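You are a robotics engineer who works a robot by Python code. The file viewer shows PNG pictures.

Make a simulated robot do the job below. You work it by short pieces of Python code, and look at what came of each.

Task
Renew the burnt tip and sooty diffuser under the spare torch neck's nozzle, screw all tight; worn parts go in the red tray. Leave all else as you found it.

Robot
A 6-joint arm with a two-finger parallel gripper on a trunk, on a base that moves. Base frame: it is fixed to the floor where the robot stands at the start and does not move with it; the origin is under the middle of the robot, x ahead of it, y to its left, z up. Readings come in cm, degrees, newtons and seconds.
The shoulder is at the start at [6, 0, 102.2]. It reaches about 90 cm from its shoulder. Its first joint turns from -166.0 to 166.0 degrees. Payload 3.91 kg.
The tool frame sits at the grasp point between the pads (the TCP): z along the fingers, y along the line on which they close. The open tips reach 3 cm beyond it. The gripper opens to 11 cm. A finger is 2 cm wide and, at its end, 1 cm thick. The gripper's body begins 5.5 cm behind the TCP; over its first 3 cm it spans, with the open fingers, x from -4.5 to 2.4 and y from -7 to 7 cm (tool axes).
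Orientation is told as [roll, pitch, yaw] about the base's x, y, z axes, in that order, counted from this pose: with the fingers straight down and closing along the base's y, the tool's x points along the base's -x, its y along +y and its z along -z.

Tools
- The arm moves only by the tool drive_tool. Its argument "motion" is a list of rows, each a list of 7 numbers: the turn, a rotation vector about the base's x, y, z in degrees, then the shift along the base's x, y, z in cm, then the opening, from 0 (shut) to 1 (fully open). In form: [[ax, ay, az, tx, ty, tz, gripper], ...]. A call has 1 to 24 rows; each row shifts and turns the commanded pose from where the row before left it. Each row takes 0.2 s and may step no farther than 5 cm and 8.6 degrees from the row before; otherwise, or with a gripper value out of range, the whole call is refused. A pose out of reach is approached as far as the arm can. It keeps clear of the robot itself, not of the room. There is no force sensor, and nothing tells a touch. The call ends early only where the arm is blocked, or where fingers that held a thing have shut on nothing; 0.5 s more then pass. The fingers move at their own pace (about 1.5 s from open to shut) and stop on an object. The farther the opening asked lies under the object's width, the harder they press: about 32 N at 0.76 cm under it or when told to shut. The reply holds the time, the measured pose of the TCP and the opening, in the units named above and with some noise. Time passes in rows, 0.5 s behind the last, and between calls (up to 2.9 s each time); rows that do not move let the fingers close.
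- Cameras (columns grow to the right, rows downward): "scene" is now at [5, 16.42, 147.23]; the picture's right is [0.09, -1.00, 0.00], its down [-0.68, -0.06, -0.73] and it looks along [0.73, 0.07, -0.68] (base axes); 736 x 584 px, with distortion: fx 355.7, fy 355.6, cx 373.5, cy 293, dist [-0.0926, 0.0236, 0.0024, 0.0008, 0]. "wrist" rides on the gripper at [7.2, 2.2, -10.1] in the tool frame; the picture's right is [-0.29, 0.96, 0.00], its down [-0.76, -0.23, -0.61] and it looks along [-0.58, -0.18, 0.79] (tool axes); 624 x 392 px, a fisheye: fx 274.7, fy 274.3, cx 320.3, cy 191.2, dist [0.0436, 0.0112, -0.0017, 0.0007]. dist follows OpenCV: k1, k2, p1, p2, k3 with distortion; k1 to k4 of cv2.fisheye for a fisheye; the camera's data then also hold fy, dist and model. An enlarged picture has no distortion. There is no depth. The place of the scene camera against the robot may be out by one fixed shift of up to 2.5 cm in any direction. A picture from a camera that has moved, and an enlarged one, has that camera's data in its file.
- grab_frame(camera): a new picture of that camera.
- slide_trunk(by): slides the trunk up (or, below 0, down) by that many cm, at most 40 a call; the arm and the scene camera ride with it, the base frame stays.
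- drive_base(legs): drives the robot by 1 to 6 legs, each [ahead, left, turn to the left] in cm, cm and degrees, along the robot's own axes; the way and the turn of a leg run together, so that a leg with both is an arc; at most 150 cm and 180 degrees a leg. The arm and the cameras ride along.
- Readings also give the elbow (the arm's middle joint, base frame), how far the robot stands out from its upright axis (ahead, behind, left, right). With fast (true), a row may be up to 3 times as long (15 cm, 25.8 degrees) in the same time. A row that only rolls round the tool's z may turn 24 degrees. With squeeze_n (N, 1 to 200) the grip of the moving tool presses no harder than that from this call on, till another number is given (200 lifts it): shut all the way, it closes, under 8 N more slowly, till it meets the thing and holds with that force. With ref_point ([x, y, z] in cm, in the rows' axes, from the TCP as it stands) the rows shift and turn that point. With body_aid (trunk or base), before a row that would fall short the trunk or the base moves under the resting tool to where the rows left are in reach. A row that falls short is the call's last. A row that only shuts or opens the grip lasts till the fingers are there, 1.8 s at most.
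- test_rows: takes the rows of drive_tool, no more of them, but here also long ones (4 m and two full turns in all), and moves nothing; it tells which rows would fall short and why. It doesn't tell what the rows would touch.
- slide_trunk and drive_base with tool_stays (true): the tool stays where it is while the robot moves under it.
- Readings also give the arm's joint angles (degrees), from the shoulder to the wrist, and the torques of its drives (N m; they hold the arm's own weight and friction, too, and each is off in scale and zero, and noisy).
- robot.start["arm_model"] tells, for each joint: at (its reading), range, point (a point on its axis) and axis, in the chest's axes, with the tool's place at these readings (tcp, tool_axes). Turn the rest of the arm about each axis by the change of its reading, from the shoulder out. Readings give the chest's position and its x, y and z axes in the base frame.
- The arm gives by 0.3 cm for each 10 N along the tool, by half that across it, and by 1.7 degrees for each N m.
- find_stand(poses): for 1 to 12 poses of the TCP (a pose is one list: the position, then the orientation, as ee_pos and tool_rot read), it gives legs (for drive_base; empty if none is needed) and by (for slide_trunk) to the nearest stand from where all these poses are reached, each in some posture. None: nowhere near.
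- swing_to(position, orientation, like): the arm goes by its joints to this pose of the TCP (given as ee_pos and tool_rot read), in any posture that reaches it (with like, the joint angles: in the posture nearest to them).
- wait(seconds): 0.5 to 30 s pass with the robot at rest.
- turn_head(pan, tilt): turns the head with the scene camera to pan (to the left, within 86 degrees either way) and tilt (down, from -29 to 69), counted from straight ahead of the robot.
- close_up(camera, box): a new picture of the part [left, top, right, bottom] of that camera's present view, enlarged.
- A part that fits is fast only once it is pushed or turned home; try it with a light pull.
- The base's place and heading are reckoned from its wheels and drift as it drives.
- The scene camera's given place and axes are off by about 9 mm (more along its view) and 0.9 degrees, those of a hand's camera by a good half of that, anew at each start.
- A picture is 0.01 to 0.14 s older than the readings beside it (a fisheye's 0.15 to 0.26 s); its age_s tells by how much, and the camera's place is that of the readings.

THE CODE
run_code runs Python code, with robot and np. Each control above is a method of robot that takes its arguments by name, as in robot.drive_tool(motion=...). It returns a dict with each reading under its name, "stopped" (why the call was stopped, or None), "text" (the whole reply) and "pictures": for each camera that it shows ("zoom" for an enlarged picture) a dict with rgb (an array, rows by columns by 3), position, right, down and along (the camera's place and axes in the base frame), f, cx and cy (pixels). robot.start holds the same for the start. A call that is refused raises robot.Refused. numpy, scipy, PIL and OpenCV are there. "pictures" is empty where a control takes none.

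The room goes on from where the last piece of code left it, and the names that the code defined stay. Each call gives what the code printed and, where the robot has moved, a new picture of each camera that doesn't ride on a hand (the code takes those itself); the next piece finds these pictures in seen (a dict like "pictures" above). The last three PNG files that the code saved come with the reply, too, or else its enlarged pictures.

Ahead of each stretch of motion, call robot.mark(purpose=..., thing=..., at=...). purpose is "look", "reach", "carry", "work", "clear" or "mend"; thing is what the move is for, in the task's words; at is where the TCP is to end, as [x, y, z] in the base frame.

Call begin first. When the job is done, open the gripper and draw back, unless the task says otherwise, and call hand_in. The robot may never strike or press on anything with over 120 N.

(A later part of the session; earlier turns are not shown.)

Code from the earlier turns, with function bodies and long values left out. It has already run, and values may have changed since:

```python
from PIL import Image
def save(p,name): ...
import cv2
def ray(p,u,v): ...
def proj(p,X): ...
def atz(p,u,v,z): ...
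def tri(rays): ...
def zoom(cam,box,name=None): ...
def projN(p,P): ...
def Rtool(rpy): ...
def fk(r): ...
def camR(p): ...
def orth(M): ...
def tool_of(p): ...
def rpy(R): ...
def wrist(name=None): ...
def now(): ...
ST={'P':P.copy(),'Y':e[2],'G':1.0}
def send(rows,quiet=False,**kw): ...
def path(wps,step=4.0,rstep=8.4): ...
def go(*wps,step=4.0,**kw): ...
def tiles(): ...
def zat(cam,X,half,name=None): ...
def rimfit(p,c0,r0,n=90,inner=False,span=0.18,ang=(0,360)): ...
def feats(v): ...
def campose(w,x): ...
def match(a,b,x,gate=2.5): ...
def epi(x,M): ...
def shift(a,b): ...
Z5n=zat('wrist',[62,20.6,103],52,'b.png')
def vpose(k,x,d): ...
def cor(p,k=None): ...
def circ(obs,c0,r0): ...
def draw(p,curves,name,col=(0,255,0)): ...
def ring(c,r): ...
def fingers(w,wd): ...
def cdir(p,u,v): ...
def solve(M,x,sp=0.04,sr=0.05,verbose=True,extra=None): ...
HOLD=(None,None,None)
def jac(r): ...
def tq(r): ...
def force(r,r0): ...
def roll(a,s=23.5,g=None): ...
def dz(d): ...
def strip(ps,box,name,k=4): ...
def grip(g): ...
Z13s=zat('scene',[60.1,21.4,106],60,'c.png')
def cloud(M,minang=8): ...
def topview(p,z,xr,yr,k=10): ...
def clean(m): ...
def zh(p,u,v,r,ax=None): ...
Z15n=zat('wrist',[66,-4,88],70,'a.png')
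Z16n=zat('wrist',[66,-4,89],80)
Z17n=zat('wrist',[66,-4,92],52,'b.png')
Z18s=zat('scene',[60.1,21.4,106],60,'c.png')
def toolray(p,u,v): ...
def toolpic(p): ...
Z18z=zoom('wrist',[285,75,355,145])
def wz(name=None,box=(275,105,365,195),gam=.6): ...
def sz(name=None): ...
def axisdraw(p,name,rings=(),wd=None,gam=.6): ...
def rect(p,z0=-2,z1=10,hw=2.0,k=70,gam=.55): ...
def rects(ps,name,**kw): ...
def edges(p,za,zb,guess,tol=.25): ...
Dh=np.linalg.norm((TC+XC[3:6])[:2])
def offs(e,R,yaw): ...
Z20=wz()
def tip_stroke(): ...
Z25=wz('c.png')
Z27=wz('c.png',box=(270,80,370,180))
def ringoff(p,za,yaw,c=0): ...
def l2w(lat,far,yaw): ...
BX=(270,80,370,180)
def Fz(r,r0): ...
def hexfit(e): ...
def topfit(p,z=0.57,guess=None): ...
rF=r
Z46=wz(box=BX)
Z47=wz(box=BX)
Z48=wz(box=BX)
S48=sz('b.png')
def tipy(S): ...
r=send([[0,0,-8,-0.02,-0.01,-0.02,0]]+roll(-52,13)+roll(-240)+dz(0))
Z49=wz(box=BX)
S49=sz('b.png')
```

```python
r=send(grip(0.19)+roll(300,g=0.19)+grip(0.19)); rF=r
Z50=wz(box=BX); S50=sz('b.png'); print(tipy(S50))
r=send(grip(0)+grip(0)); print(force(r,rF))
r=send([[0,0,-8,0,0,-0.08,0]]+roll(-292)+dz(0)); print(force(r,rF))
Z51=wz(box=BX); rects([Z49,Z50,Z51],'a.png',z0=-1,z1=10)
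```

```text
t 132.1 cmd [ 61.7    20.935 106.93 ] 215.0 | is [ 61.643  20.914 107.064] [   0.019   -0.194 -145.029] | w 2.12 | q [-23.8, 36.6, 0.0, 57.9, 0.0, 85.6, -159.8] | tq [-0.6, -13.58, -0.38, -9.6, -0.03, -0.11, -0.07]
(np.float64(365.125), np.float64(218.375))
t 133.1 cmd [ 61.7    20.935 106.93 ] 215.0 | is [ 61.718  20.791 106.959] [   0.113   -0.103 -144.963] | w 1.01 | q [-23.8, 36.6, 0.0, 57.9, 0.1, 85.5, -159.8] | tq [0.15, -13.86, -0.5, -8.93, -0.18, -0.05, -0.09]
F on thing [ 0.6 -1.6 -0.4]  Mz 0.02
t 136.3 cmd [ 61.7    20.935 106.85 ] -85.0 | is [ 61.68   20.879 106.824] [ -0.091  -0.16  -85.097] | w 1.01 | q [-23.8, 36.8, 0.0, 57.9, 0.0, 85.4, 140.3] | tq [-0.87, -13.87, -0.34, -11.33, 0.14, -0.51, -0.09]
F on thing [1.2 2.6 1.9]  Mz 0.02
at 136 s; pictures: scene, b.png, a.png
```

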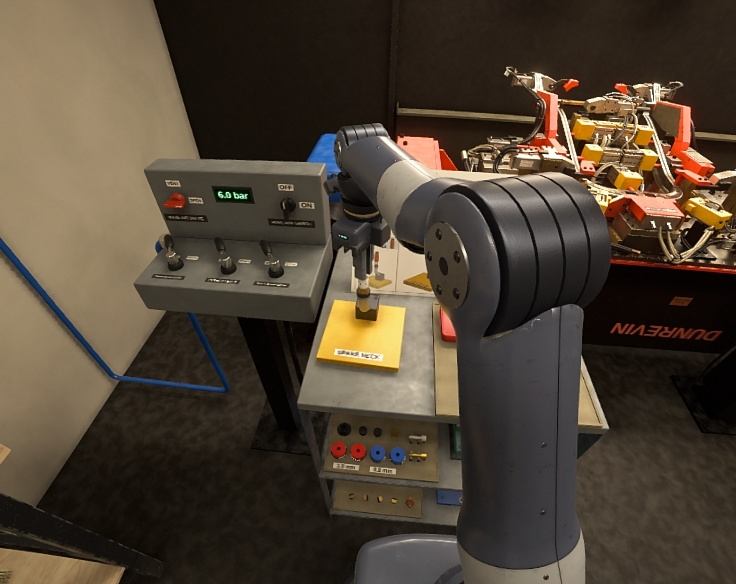

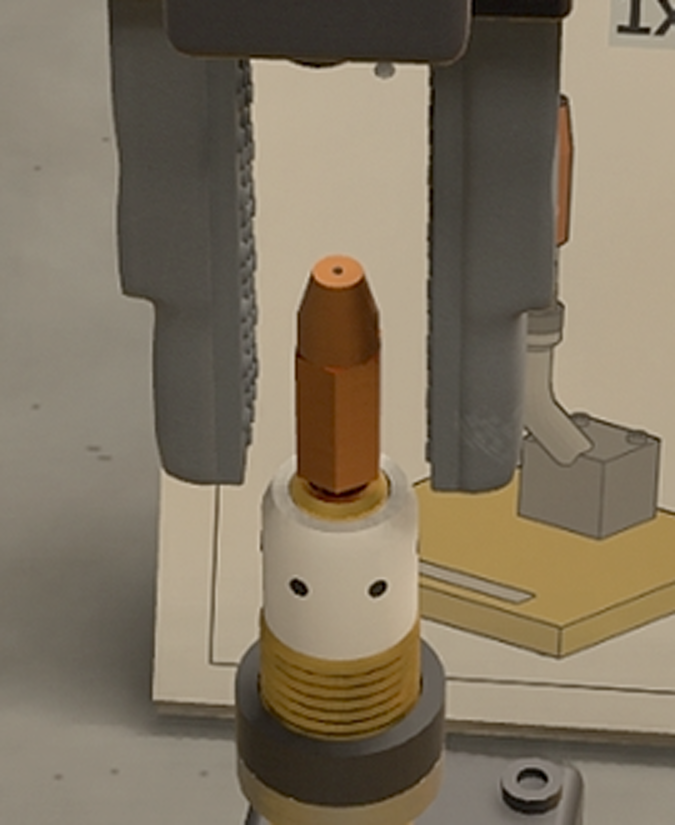

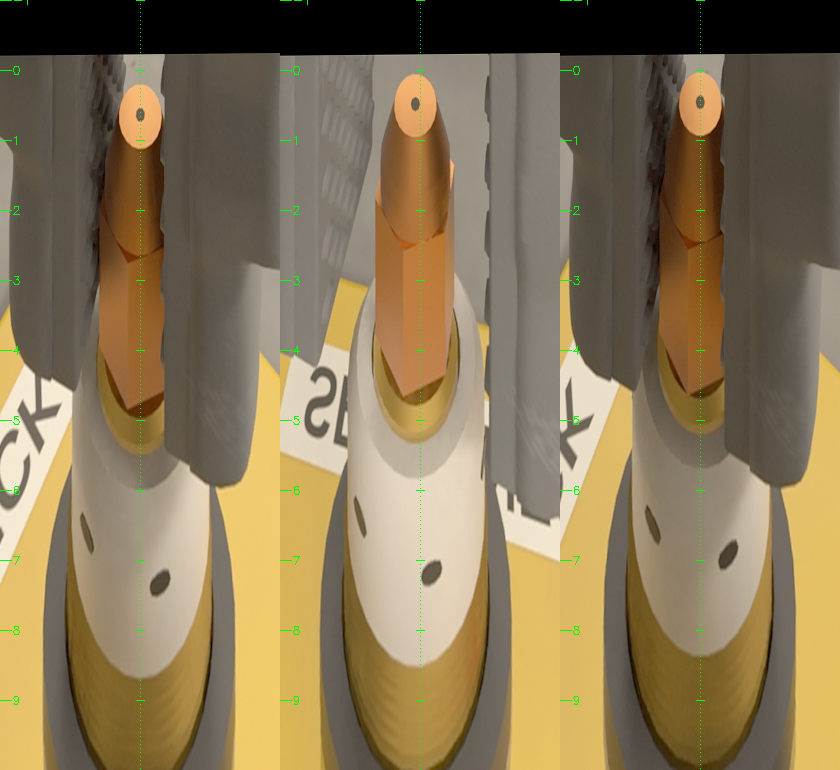

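```python
r=send(grip(0.19)+roll(300,g=0.19)+grip(0.19)); rF=r
Z52=wz(box=BX); S52=sz('b.png'); print(tipy(S52))
r=send(grip(0)+grip(0)+[[0,0,-8,0,0,-0.08,0]]+roll(-212)); print(force(r,rF))
for i in range(4):
    if r['joint torques'][6]+0.1>0.1: break
    r=send(roll(-20,10)); print(force(r,rF))
Z53=wz(box=BX); rects([Z51,Z52,Z53],'a.png',z0=-1,z1=10)
```

```text
t 140.0 cmd [ 61.7    20.935 106.85 ] 215.0 | is [ 61.695  20.961 106.907] [   0.096   -0.003 -144.866] | w 2.11 | q [-23.9, 36.7, 0.0, 58.0, 0.0, 85.4, -159.8] | tq [-0.07, -13.81, -0.47, -8.88, -0.03, -0.21, -0.07]
(np.float64(365.125), np.float64(220.5))
t 143.3 cmd [ 61.7    20.935 106.77 ] -5.0 | is [ 61.813  20.759 106.931] [-0.236  0.143 -5.187] | w 2.11 | q [-23.8, 36.7, 0.0, 58.0, 0.0, 85.5, 60.3] | tq [-0.16, -14.05, -0.5, -8.95, 0.06, -0.14, -0.14]
F on thing [-0.3 -0.2  0.4]  Mz 0.07
t 144.1 cmd [ 61.7    20.935 106.77 ] -25.0 | is [ 61.712  20.683 106.909] [ -0.134  -0.113 -24.797] | w 2.11 | q [-23.9, 36.6, 0.0, 58.1, -0.2, 85.4, 80.1] | tq [-0.68, -13.67, -0.36, -9.81, 0.14, -0.09, -0.04]
F on thing [-0.7  1.1  1.1]  Mz -0.03
t 145.3 cmd [ 61.7    20.935 106.77 ] -45.0 | is [ 61.723  20.791 106.703] [ -0.116   0.01  -45.144] | w 2.11 | q [-23.8, 36.7, 0.0, 58.0, 0.0, 85.3, 100.2] | tq [-0.7, -13.9, -0.53, -9.5, -0.01, -0.1, -0.11]
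F on thing [-0.7  0.7  1. ]  Mz 0.04
t 146.0 cmd [ 61.7    20.935 106.77 ] -65.0 | is [ 61.676  20.954 106.837] [ -0.206  -0.074 -65.199] | w 2.11 | q [-23.8, 36.8, 0.0, 57.9, 0.0, 85.5, 120.3] | tq [-0.32, -13.73, -0.34, -9.04, 0.04, -0.15, -0.11]
F on thing [-0.3  0.2  0.2]  Mz 0.04
t 146.7 cmd [ 61.7    20.935 106.77 ] -85.0 | is [ 61.725  20.92  106.892] [ -0.021  -0.166 -84.762] | w 2.11 | q [-23.8, 36.6, 0.0, 58.2, -0.1, 85.3, 140.1] | tq [-0.42, -13.68, -0.44, -9.68, 0.09, -0.1, -0.09]
F on thing [-0.3  0.7  1. ]  Mz 0.02
at 147 s; pictures: scene, b.png, a.png
```

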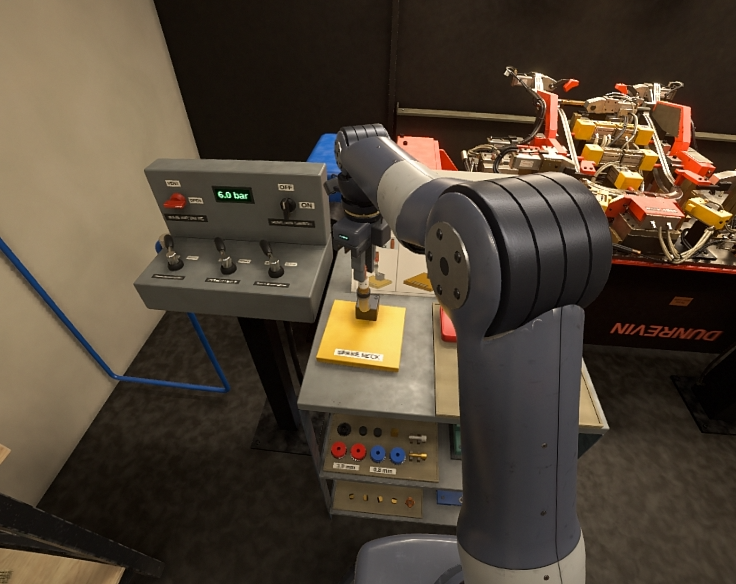

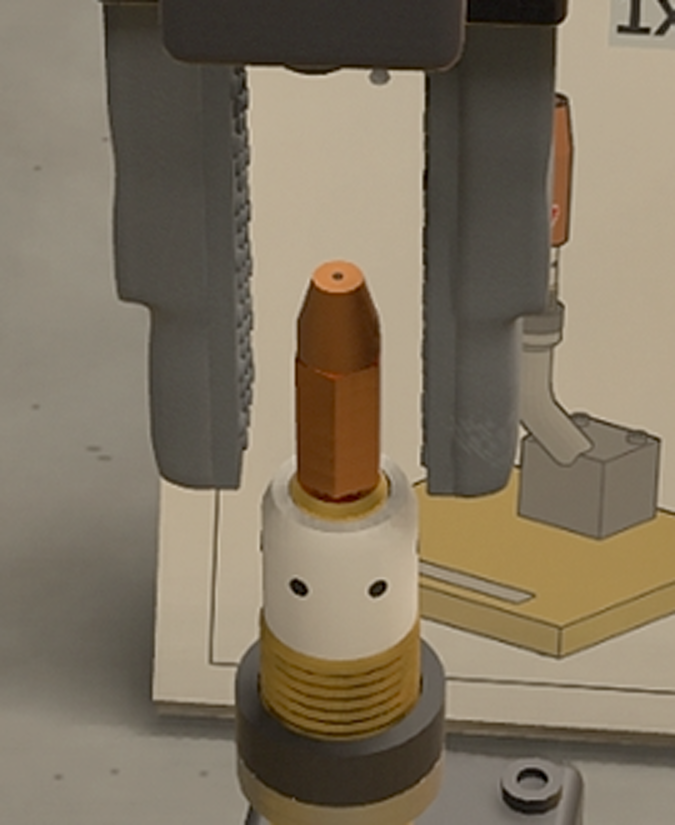

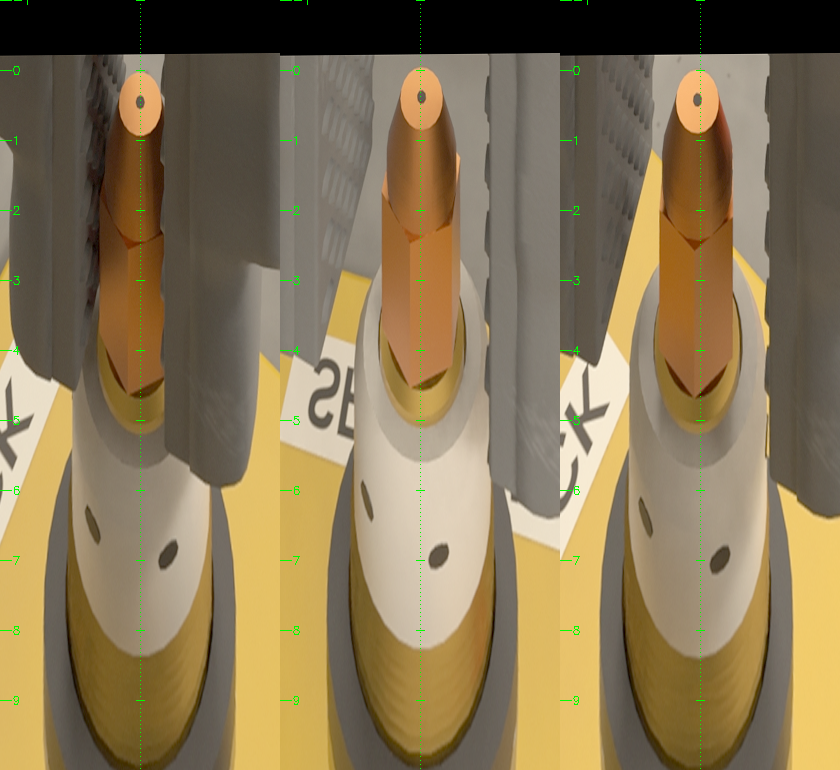

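```python
t=toolpic(Z53); print(edges(Z53,2.7,3.5,[-.585,-.07,.47],.05))
e=edges(Z53,2.7,3.5,[-.585,-.07,.47],.05); a=np.degrees(np.arcsin((e[1]-(e[0]+e[2])/2)*(Dh-.577)/Dh/.577)); print('corner',a)
yA=-85-(a+16)+300; print(yA)
assert 195<yA<210
robot.mark(purpose='mend',thing='new tip',at=[61.7,20.94,106.85])
r=send([[0,0,8,0,0,0.08,0.19]]+roll(yA+85-8,g=0.19)+grip(0.19)); rF=r
r=send(grip(0)+grip(0)); print(force(r,rF))
assert r['grip_width']<1.08
robot.mark(purpose='work',thing='new tip',at=[61.7,20.94,106.77])
r=send([[0,0,-8,0,0,-0.08,0]]+roll(-252,g=0)); print(force(r,rF))
for i in range(2):
    if r['joint torques'][6]+0.1>0.1: break
    r=send(roll(-20,10,g=0)); print(force(r,rF))
Z54=wz(box=BX); rects([Z20,Z53,Z54],'a.png',z0=-1,z1=10)
```

```text
[-0.59, -0.085, 0.46]
corner -1.8273477562517428
200.82734775625175
t 149.9 cmd [ 61.7    20.935 106.85 ] 200.8 | is [ 61.633  20.785 106.993] [   0.268   -0.026 -158.978] | w 2.11 | q [-23.8, 36.6, 0.0, 58.1, -0.1, 85.4, -145.8] | tq [-0.04, -14.17, -0.47, -8.99, 0.04, -0.1, -0.06]
t 150.6 cmd [ 61.7    20.935 106.85 ] 200.8 | is [ 61.606  20.839 107.018] [   0.227   -0.052 -158.966] | w 1.03 | q [-23.8, 36.6, 0.0, 58.0, -0.1, 85.4, -145.8] | tq [0.44, -14.14, -0.5, -8.57, -0.25, 0.06, -0.07]
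F on thing [ 0.3 -1.3 -0.3]  Mz 0.01
t 153.6 cmd [ 61.7    20.935 106.77 ] -59.2 | is [ 61.696  20.851 106.776] [  0.069  -0.067 -59.334] | w 1.03 | q [-23.9, 36.6, 0.0, 58.2, -0.1, 85.1, 114.6] | tq [-0.16, -12.95, -0.38, -8.23, -0.05, -0.01, -0.07]
F on thing [-0.3 -0.2 -2.2]  Mz 0.01
t 154.3 cmd [ 61.7    20.935 106.77 ] -79.2 | is [ 61.738  20.845 106.888] [  0.039   0.005 -79.023] | w 1.03 | q [-23.8, 36.6, 0.0, 58.2, 0.0, 85.1, 134.2] | tq [0.77, -13.14, -0.45, -7.57, -0.3, 0.05, -0.07]
F on thing [ 0.6 -1.9 -2.7]  Mz 0.01
t 155.0 cmd [ 61.7    20.935 106.77 ] -99.2 | is [ 61.759  20.98  106.813] [  0.097  -0.052 -99.148] | w 1.03 | q [-23.9, 36.6, 0.0, 58.1, 0.0, 85.2, 154.4] | tq [-0.47, -12.64, -0.42, -8.44, -0.08, 0.04, -0.09]
F on thing [-0.6  0.2 -2.2]  Mz 0.03
at 155 s; pictures: scene, a.png
```

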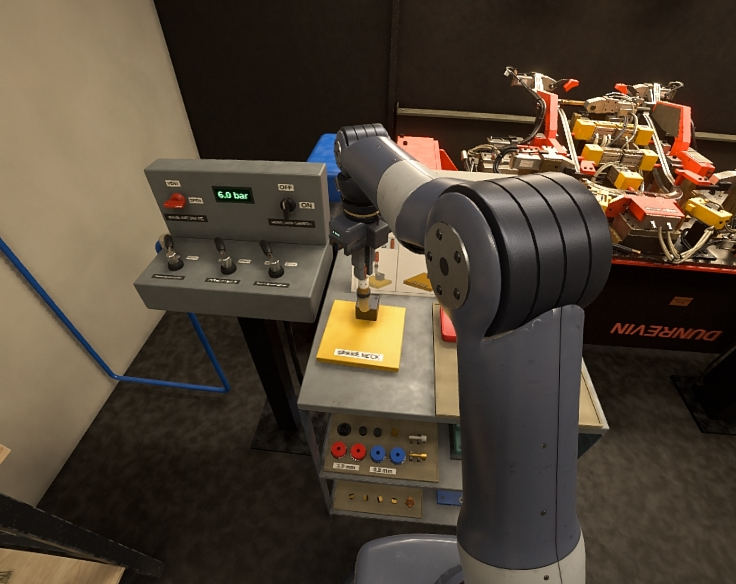

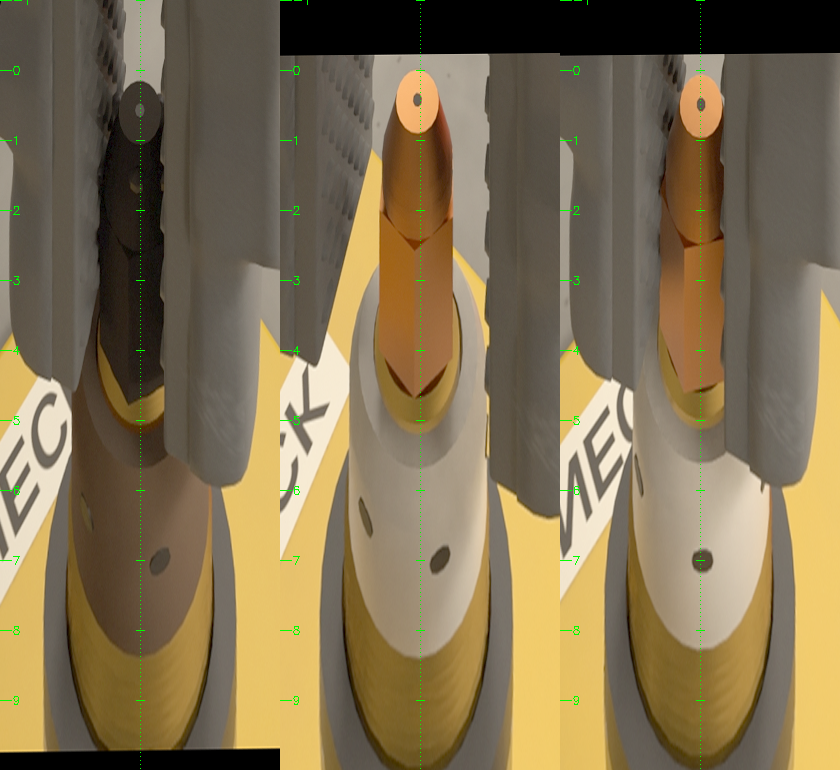

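```python
r=send(grip(0.19)+roll(244,g=0.19)+grip(0.19)); rF=r
Z55=wz(box=BX); S55=sz('b.png'); print(tipy(S55))
r=send(grip(0)+grip(0)); print(force(r,rF))
assert r['grip_width']<1.08
def corner(p):
    m,s,z=rect(p,2.8,3.8,0.7,200,1.0); v=m.astype(float).mean(0); g=np.linalg.norm(v[4:]-v[:-4],axis=1); s=s[2:-2]
    return round(float(s[np.where((s>-.5)&(s<.2),g,0).argmax()]),3)
r=send([[0,0,-8,0,0,-0.03,0]]+roll(-52,13,g=0)); print(force(r,rF),corner(wz()))
tot=60
while tot<250 and r['joint torques'][6]+0.1<0.1 and r['grip_width']<1.08 and corner(wz())>-.3:
    r=send(roll(-20,10,g=0)); tot+=20; print(tot,force(r,rF),corner(wz()))
Z56=wz(box=BX); rects([Z20,Z55,Z56],'a.png',z0=-1,z1=10); S56=sz('c.png')
```

```text
t 158.1 cmd [ 61.7    20.935 106.77 ] 144.8 | is [ 61.771  20.893 106.974] [  0.005   0.13  144.82 ] | w 2.12 | q [-23.8, 36.6, 0.0, 58.3, -0.1, 85.1, -89.7] | tq [-0.64, -13.89, -0.5, -9.01, -0.02, -0.19, -0.08]
(np.float64(360.0), np.float64(213.0))
t 159.1 cmd [ 61.7    20.935 106.77 ] 144.8 | is [ 61.779  20.91  106.998] [  0.028   0.166 144.764] | w 1.01 | q [-23.8, 36.6, 0.0, 58.2, -0.2, 85.1, -89.6] | tq [-0.45, -14.06, -0.47, -8.89, -0.01, 0.01, -0.09]
F on thing [-0.3 -0.9  0.3]  Mz 0.01
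t 160.5 cmd [ 61.7    20.935 106.74 ] 84.8 | is [ 61.747  20.788 106.906] [ 0.157  0.223 84.678] | w 1.01 | q [-23.7, 36.7, 0.0, 58.2, 0.0, 85.3, -29.6] | tq [0.27, -13.12, -0.38, -9.82, -0.12, -0.52, -0.07]
F on thing [ 2.6  1.  -0.3]  Mz -0.01 -0.15
t 161.2 cmd [ 61.7    20.935 106.74 ] 64.8 | is [ 61.727  20.874 106.877] [ 0.089  0.156 64.625] | w 1.01 | q [-23.8, 36.6, 0.0, 58.3, 0.1, 85.2, -9.5] | tq [0.28, -14.3, -0.42, -10.33, -0.28, -0.63, -0.11]
80 F on thing [2.9 1.1 1.5]  Mz 0.03 -0.15
t 161.9 cmd [ 61.7    20.935 106.74 ] 44.8 | is [ 61.711  20.708 106.85 ] [ 0.011  0.234 44.917] | w 1.01 | q [-23.8, 36.6, 0.0, 58.3, 0.1, 85.3, 10.3] | tq [0.04, -14.17, -0.34, -10.07, -0.24, -0.64, -0.08]
100 F on thing [2.4 1.3 1. ]  Mz -0.00 -0.15
t 162.6 cmd [ 61.7    20.935 106.74 ] 24.8 | is [ 61.558  20.852 106.858] [ 0.09   0.312 24.47 ] | w 1.01 | q [-23.8, 36.6, 0.0, 58.3, 0.2, 85.2, 30.6] | tq [1.16, -14.37, -0.47, -9.96, -0.4, -0.46, -0.12]
120 F on thing [ 3.6 -0.6  1.3]  Mz 0.04 -0.15
t 163.3 cmd [ 61.7    20.935 106.74 ] 4.8 | is [ 61.533  20.764 106.771] [0.037 0.303 4.734] | w 1.01 | q [-23.8, 36.6, 0.0, 58.3, 0.3, 85.2, 50.4] | tq [0.99, -13.84, -0.46, -10.25, -0.53, -0.34, -0.1]
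140 F on thing [ 3.5 -0.4  1.2]  Mz 0.02 -0.15
t 164.2 cmd [ 61.7    20.935 106.74 ] -15.2 | is [ 61.461  20.911 106.92 ] [ -0.159   0.292 -15.24 ] | w 1.01 | q [-23.8, 36.7, 0.0, 58.1, 0.3, 85.3, 70.4] | tq [1.97, -14.13, -0.46, -10.31, -0.73, -0.25, -0.03]
160 F on thing [ 4.6 -1.6  1.8]  Mz -0.05 -0.155
t 164.9 cmd [ 61.7    20.935 106.74 ] -35.2 | is [ 61.807  20.946 106.815] [ -0.208   0.424 -35.061] | w 1.0 | q [-23.6, 36.8, 0.0, 58.1, 0.5, 85.3, 90.0] | tq [1.92, -14.9, -0.46, -11.05, -0.76, -0.13, -0.05]
180 F on thing [ 4.4 -1.8  3.7]  Mz -0.03 -0.18
t 165.6 cmd [ 61.7    20.935 106.74 ] -55.2 | is [ 61.663  20.851 106.785] [ -0.131  -0.003 -54.888] | w 0.89 | q [-23.8, 36.7, 0.0, 58.3, 0.0, 85.1, 110.1] | tq [-0.13, -14.51, -0.46, -9.33, -0.1, -0.19, 0.03]
200 F on thing [ 0.6 -0.5  1.1]  Mz -0.11 0.155
at 166 s; pictures: scene, b.png, a.png, c.png
```

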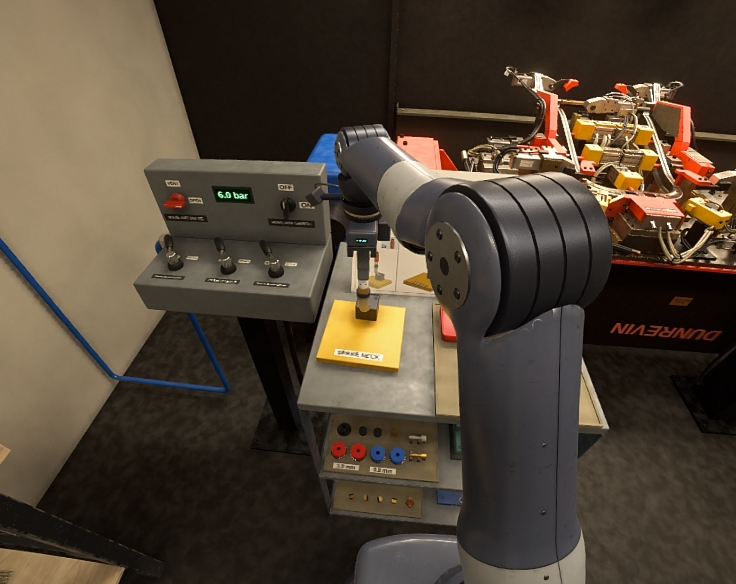

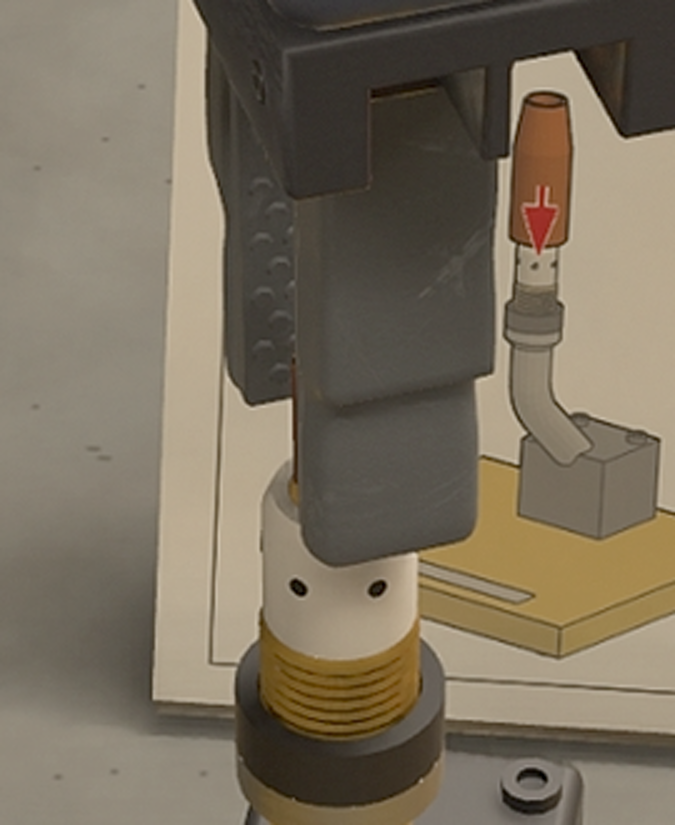

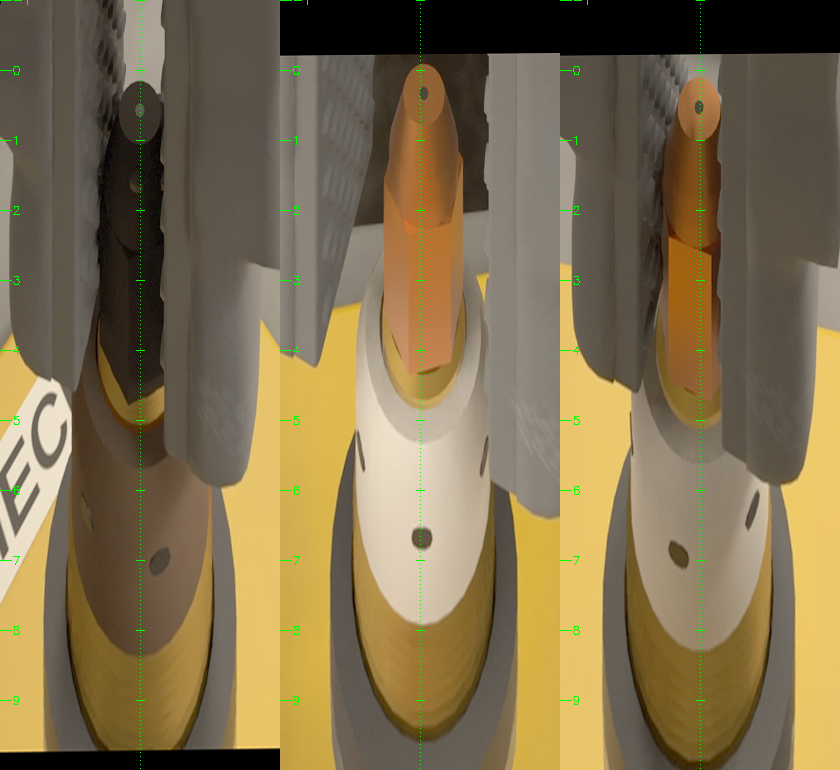

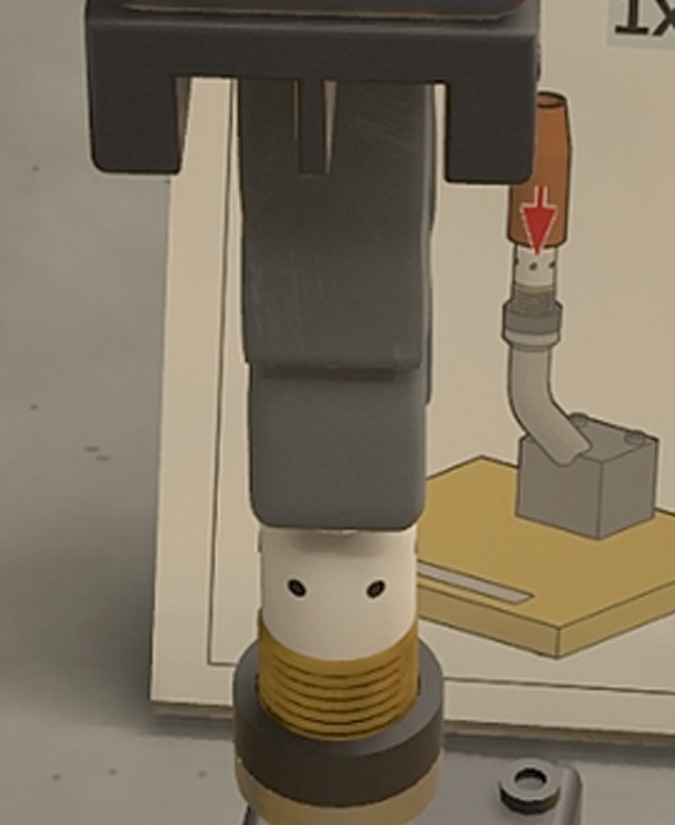

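```python
def hexaz(p,yaw,c=None):
    x=corner(p) if c is None else c; cen=topfit(p,0.52); lat=-0.287*cen[0]+0.958*cen[1]
    a=np.degrees(np.arcsin((x-lat)*(Dh-.55)/Dh/.577)); return round(a,1),round((yaw+163.6-a)%60,1)
print(hexaz(Z56,ST['Y']))
r=send(grip(0.17)+roll(-30.4,16,g=0.17)+grip(0.17)*2); rF=r
Z57=wz(); print(hexaz(Z57,ST['Y']))
r=send(grip(0)+grip(0)); print(force(r,rF)); Z58=wz(); print(hexaz(Z58,ST['Y']))
for i in range(3):
    r=send(roll(-3,g=0)+grip(0)); Z59=wz(); h=hexaz(Z59,ST['Y']); print(force(r,rF),h)
    if r['joint torques'][6]+0.09>0.3 or h[0]<-24: break
rects([Z57,Z58,Z59],'a.png',z0=-1,z1=10)
```

```text
(np.float64(16.2), np.float64(32.2))
t 167.0 cmd [ 61.7    20.935 106.74 ] -85.6 | is [ 61.763  20.765 106.964] [ -0.146  -0.307 -85.559] | w 1.89 | q [-23.8, 36.8, 0.0, 57.9, 0.0, 85.6, 140.7] | tq [-0.56, -14.02, -0.32, -9.23, 0.03, -0.14, -0.13]
(np.float64(-17.4), np.float64(35.5))
t 168.2 cmd [ 61.7    20.935 106.74 ] -85.6 | is [ 61.696  20.787 106.743] [  0.239  -0.099 -85.57 ] | w 1.03 | q [-23.8, 36.5, 0.0, 58.5, -0.2, 84.9, 140.8] | tq [-0.05, -14.07, -0.39, -9.92, -0.05, -0.25, -0.12]
F on thing [1.3 0.3 0.7]  Mz -0.01
(np.float64(-18.2), np.float64(36.2))
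t 168.7 cmd [ 61.7    20.935 106.74 ] -88.6 | is [ 61.698  20.864 106.769] [  0.141  -0.111 -88.156] | w 1.03 | q [-23.8, 36.5, 0.0, 58.4, -0.2, 85.1, 143.3] | tq [-0.17, -13.95, -0.43, -10.12, -0.02, -0.14, -0.01]
F on thing [0.9 0.4 1. ]  Mz -0.12 (np.float64(-18.4), np.float64(33.4))
t 169.2 cmd [ 61.7    20.935 106.74 ] -91.6 | is [ 61.678  20.909 106.793] [ -0.285  -0.092 -91.365] | w 1.03 | q [-23.7, 36.7, 0.0, 58.3, 0.2, 85.2, 146.3] | tq [-0.13, -14.05, -0.52, -10.86, -0.2, -0.52, -0.04]
F on thing [2.2 1.9 1.5]  Mz -0.09 (np.float64(-21.2), np.float64(33.2))
t 169.7 cmd [ 61.7    20.935 106.74 ] -94.6 | is [ 61.662  20.8   106.825] [ -0.271  -0.116 -94.338] | w 1.02 | q [-23.7, 36.6, 0.0, 58.3, 0.1, 85.2, 149.4] | tq [-0.24, -14.14, -0.45, -10.0, -0.07, -0.21, -0.01]
F on thing [0.8 0.5 1. ]  Mz -0.12 (np.float64(-23.7), np.float64(32.7))
at 170 s; pictures: scene, a.png
```

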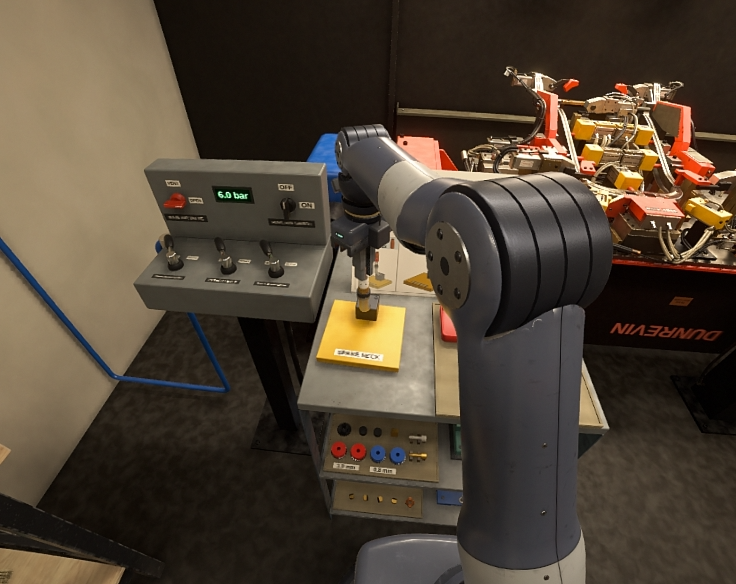

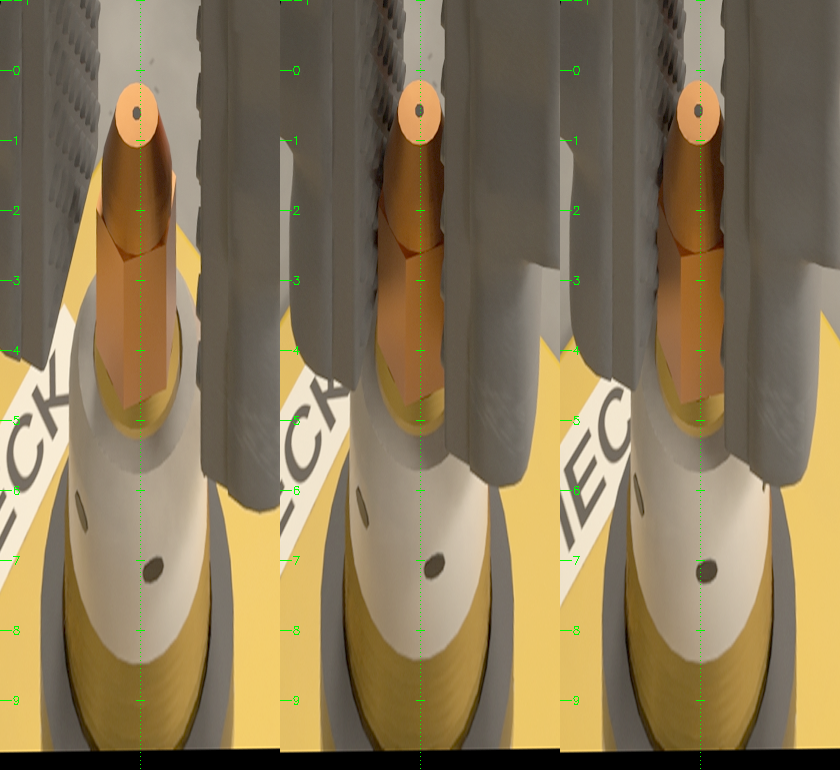

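```python
robot.mark(purpose='clear',thing='new tip',at=[61.7,20.94,111.5])
r=send(grip(0.22),quiet=True)
r=go(([61.7,20.935,111.5],-85,0.37,2.5),quiet=True)
S60=sz('b.png'); Z60=wz(box=(285,75,355,145))
A0=np.array([60.135,21.444]); print(tipy(S60),zh(S60,*tipy(S60),0,A0))
def sview(p):
    s=np.arange(-1.8,1.8,1/100); z=np.arange(110,100.5,-1/100); Zg,Sg=np.meshgrid(z,s,indexing='ij')
    f=A0-p['position'][:2]; f/=np.linalg.norm(f); X=np.r_[A0,0]+Sg[...,None]*np.array([f[1],-f[0],0])+Zg[...,None]*np.array([0,0,1.])
    q=dict(p); 
    for k in ('position','right','down','along'): q[k]=Z13s[k]
    uv=projN(q,X).astype(np.float32); return cv2.remap((255*(p['rgb']/255.)**.6).astype(np.uint8),uv[...,0],uv[...,1],cv2.INTER_CUBIC)
Image.fromarray(np.concatenate([sview(Z18s),sview(S60)],1)).save('a.png')
rects([Z18z,Z60],'c.png',z0=3,z1=13)
```

```text
(np.float64(365.0), np.float64(223.875)) (np.float64(108.86), np.float64(0.03))
at 171 s; pictures: scene, b.png, a.png, c.png
```

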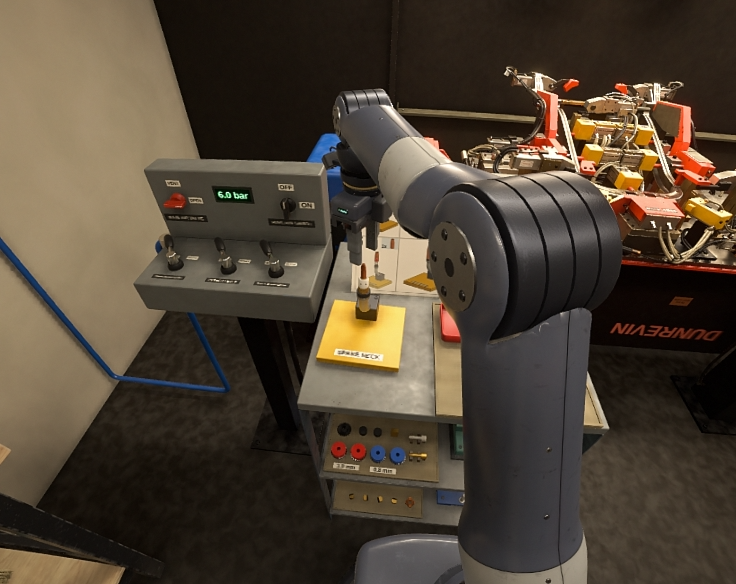

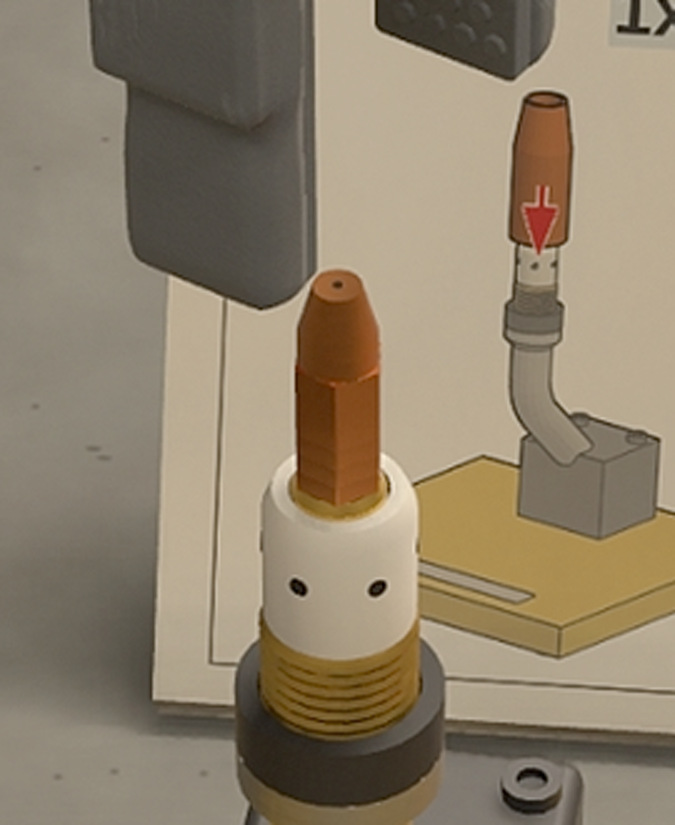

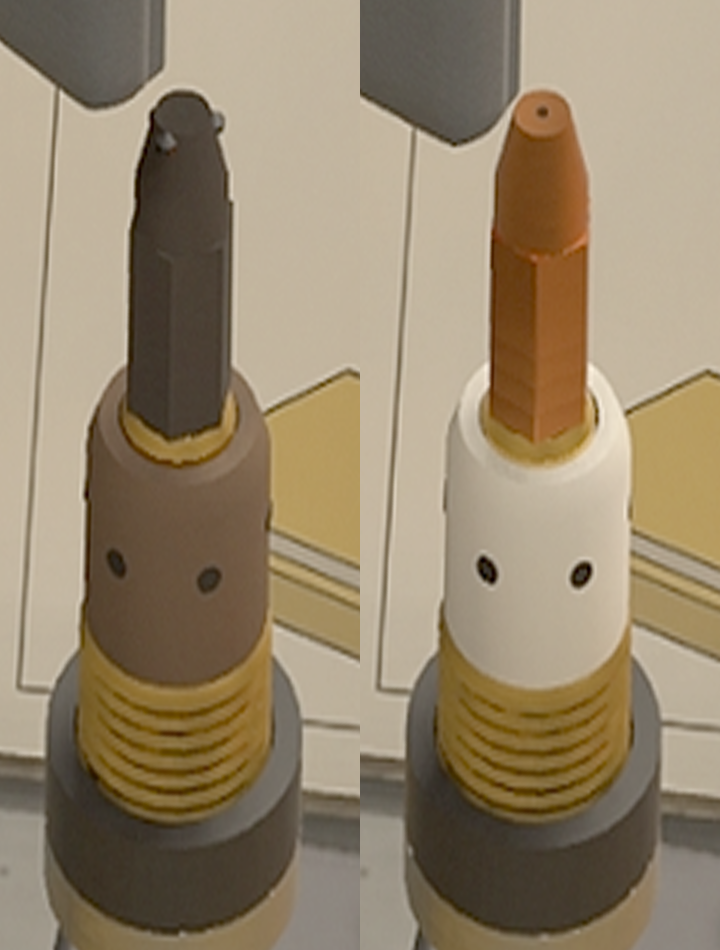

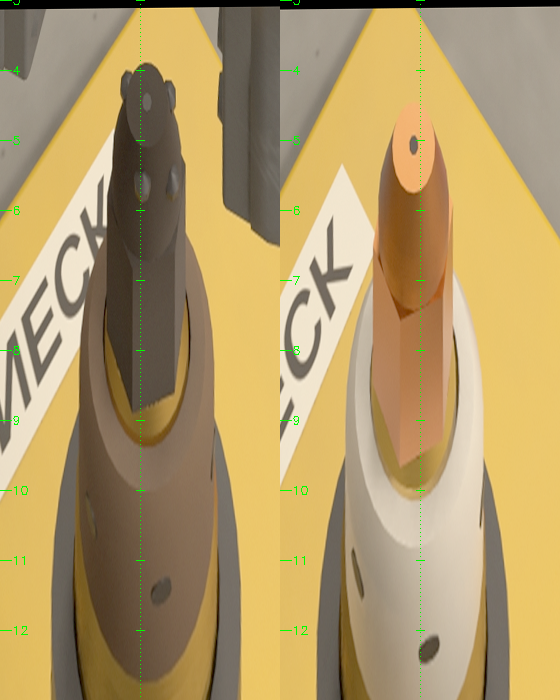

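```python
robot.mark(purpose='reach',thing='nozzle',at=[66,-4,90.55])
r=go(([62.6,15.5,111.5],-60,0.37),([65.7,-2.3,101.5],40,None),([66,-4,98.2],57,None),HOLD,HOLD)
Z61=wz('c.png',box=BX); rects([Z5n,Z17n,Z61],'a.png',z0=0,z1=16,k=50)
e=edges(Z61,7.5,9,[-1.37,1.37],.3); print(e,offs([q+.013 for q in e],1.35,57))
e=edges(Z17n,8.3,9.8,[-1.37,1.37],.3); print(e,offs([q+.013 for q in e],1.35,25))
```

```text
t 175.9 cmd [66.  -4.  98.2] 57.0 | is [66.228 -4.002 98.354] [ 0.031  0.28  56.966] | w 4.1 | q [3.3, 21.8, 0.0, 95.9, -0.1, 62.5, -28.8] | tq [-0.62, -9.27, -0.57, -8.09, 0.04, -0.17, -0.08]
[-1.32, 1.445] {'lat': np.float64(0.072), 'far': np.float64(-0.041), 'world': array([-0.078,  0.029])}
[-1.295, 1.45] {'lat': np.float64(0.087), 'far': np.float64(0.01), 'world': array([-0.003,  0.088])}
at 176 s; pictures: scene, c.png, a.png
```

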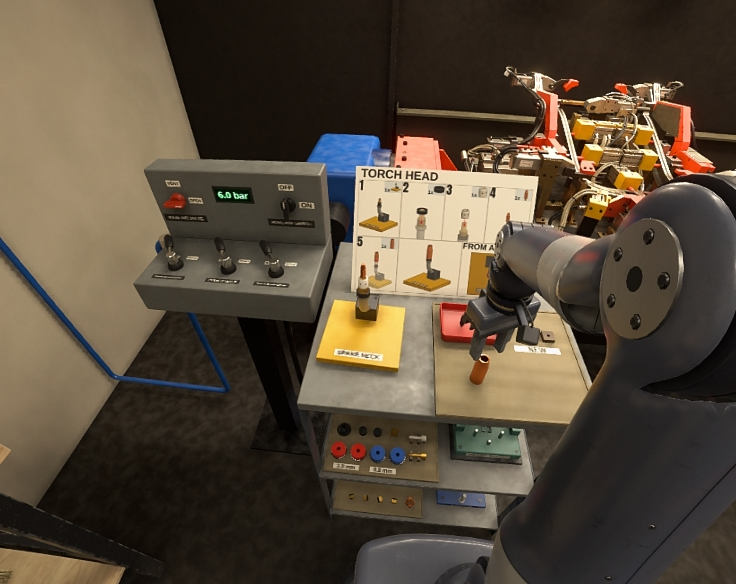

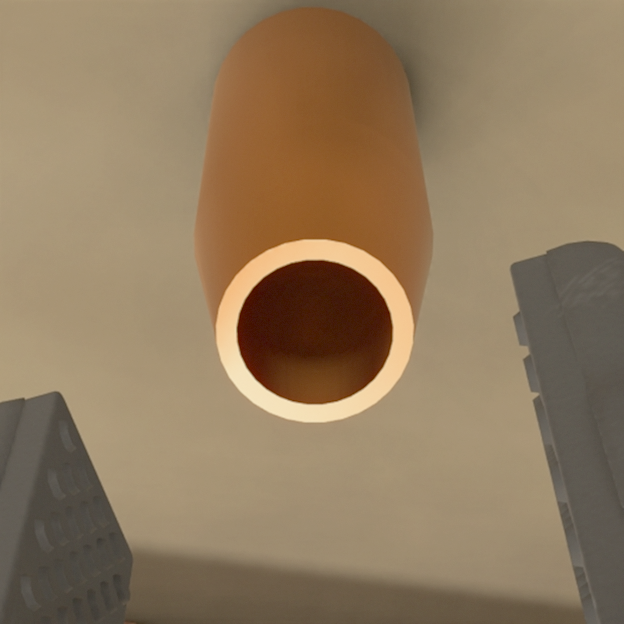

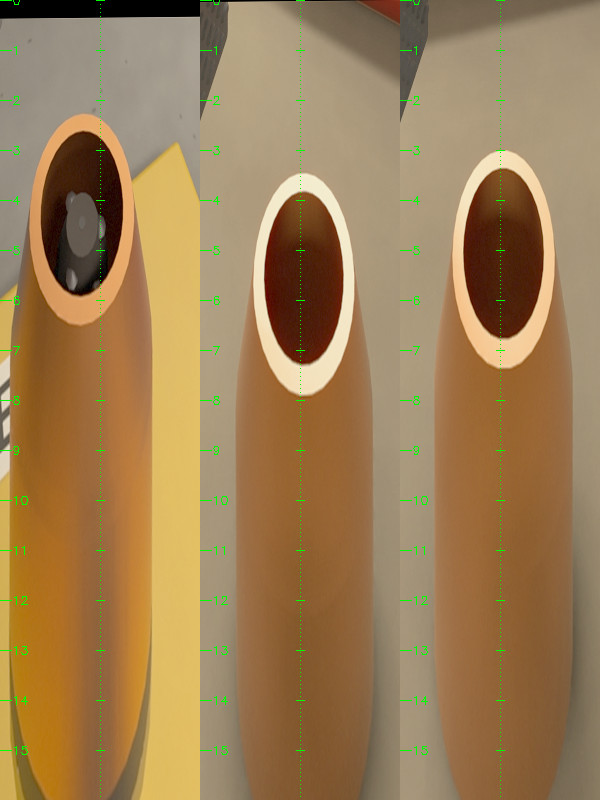

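```python
r=go(([65.98,-3.95,90.55],57,0.34,2.0),HOLD,HOLD); rF=r
NB=(250,100,390,240)
Z62=wz(box=NB); rects([Z15n,Z16n,Z62],'a.png',z0=-3,z1=9,k=60)
e=edges(Z62,1,4,[-1.37,1.37],.22); o=offs([q+.013 for q in e],1.35,57); print(e,o)
```

```text
t 177.2 cmd [65.98 -3.95 90.55] 57.0 | is [66.051 -4.222 90.701] [-0.011  0.316 56.96 ] | w 3.7 | q [3.3, 29.7, 0.0, 101.1, -0.1, 49.5, -28.8] | tq [-0.21, -10.9, -0.32, -6.2, 0.06, -0.19, -0.11]
[-1.415, 1.335] {'lat': np.float64(-0.026), 'far': np.float64(-0.003), 'world': array([ 0.014, -0.022])}
at 177 s; pictures: scene, a.png
```

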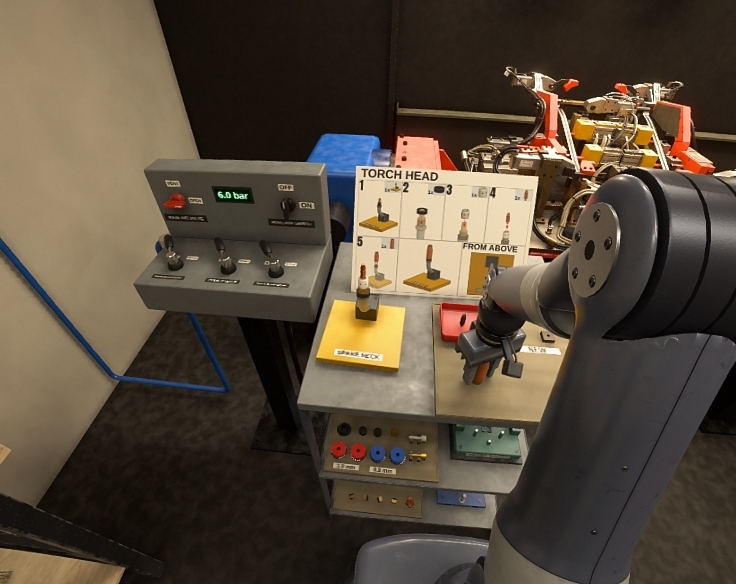

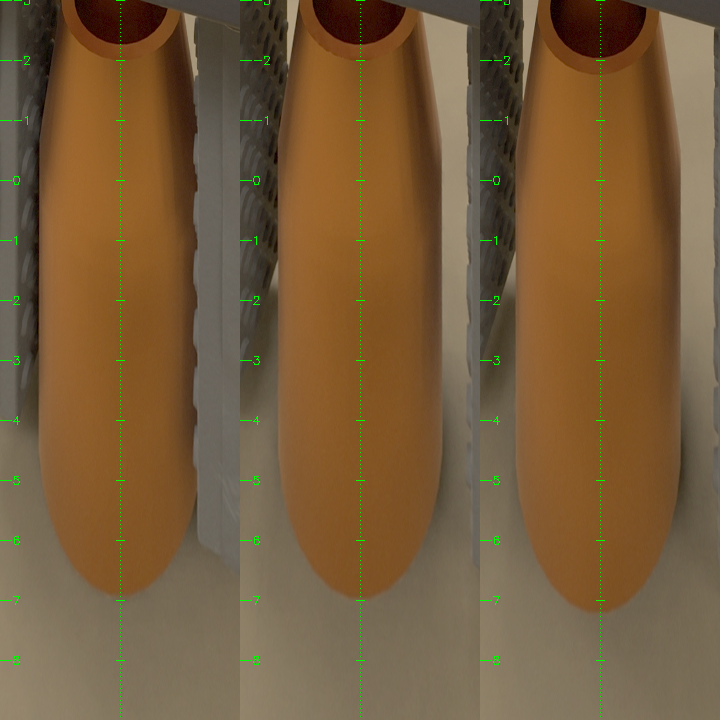

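```python
r=send(grip(0)+grip(0)); print(force(r,rF))
assert 2.4<r['grip_width']<2.8
robot.mark(purpose='carry',thing='nozzle',at=[61.69,20.94,104])
r=go(([65.98,-3.95,94],72,None,2),([65,2,106],130,None),([62.6,15,113],196,None),([61.69,20.94,112.2],221,None),HOLD,HOLD)
Z63=wz(box=(260,60,380,180)); S63=sz('c.png'); o=ringoff(Z63,13.6,221)
if np.linalg.norm(o['world'])<0.25:
    r=go(([61.69,20.94,107.4],None,None,1.2),HOLD,HOLD); rF=r
Z64=wz(box=(250,80,390,220)); S64=sz('b.png'); rects([Z62,Z63,Z64],'a.png',z0=-2,z1=15,k=50); o=ringoff(Z64,8.7,221)
```

```text
t 178.2 cmd [65.98 -3.95 90.55] 57.0 | is [66.043 -4.028 90.71 ] [-0.027  0.087 56.868] | w 2.64 | q [3.3, 29.5, 0.0, 101.3, -0.1, 49.1, -28.7] | tq [-0.34, -10.83, -0.51, -6.9, 0.04, -0.13, -0.1]
F on thing [0.4 0.5 0.7]  Mz -0.01
t 183.5 cmd [ 61.69  20.94 112.2 ] 221.0 | is [ 61.689  20.767 112.417] [  -0.289   -0.124 -138.889] | w 2.64 | q [-23.6, 35.7, 0.0, 50.2, 0.3, 94.2, -166.1] | tq [-0.25, -14.47, -0.58, -9.73, 0.09, -0.18, -0.14]
[-1.31, 1.4] {'lat': np.float64(0.057), 'far': np.float64(0.105), 'world': array([-0.072, -0.095])}
t 184.9 cmd [ 61.69  20.94 107.4 ] 221.0 | is [ 61.759  20.953 107.645] [  -0.28    -0.192 -138.927] | w 2.64 | q [-23.6, 36.4, 0.0, 57.2, 0.3, 86.4, -166.1] | tq [-0.24, -14.76, -0.47, -9.83, 0.04, -0.2, -0.12]
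[-1.455, 1.285] {'lat': np.float64(-0.07), 'far': np.float64(0.028), 'world': array([-0.054,  0.052])}
at 185 s; pictures: scene, c.png, b.png, a.png
```

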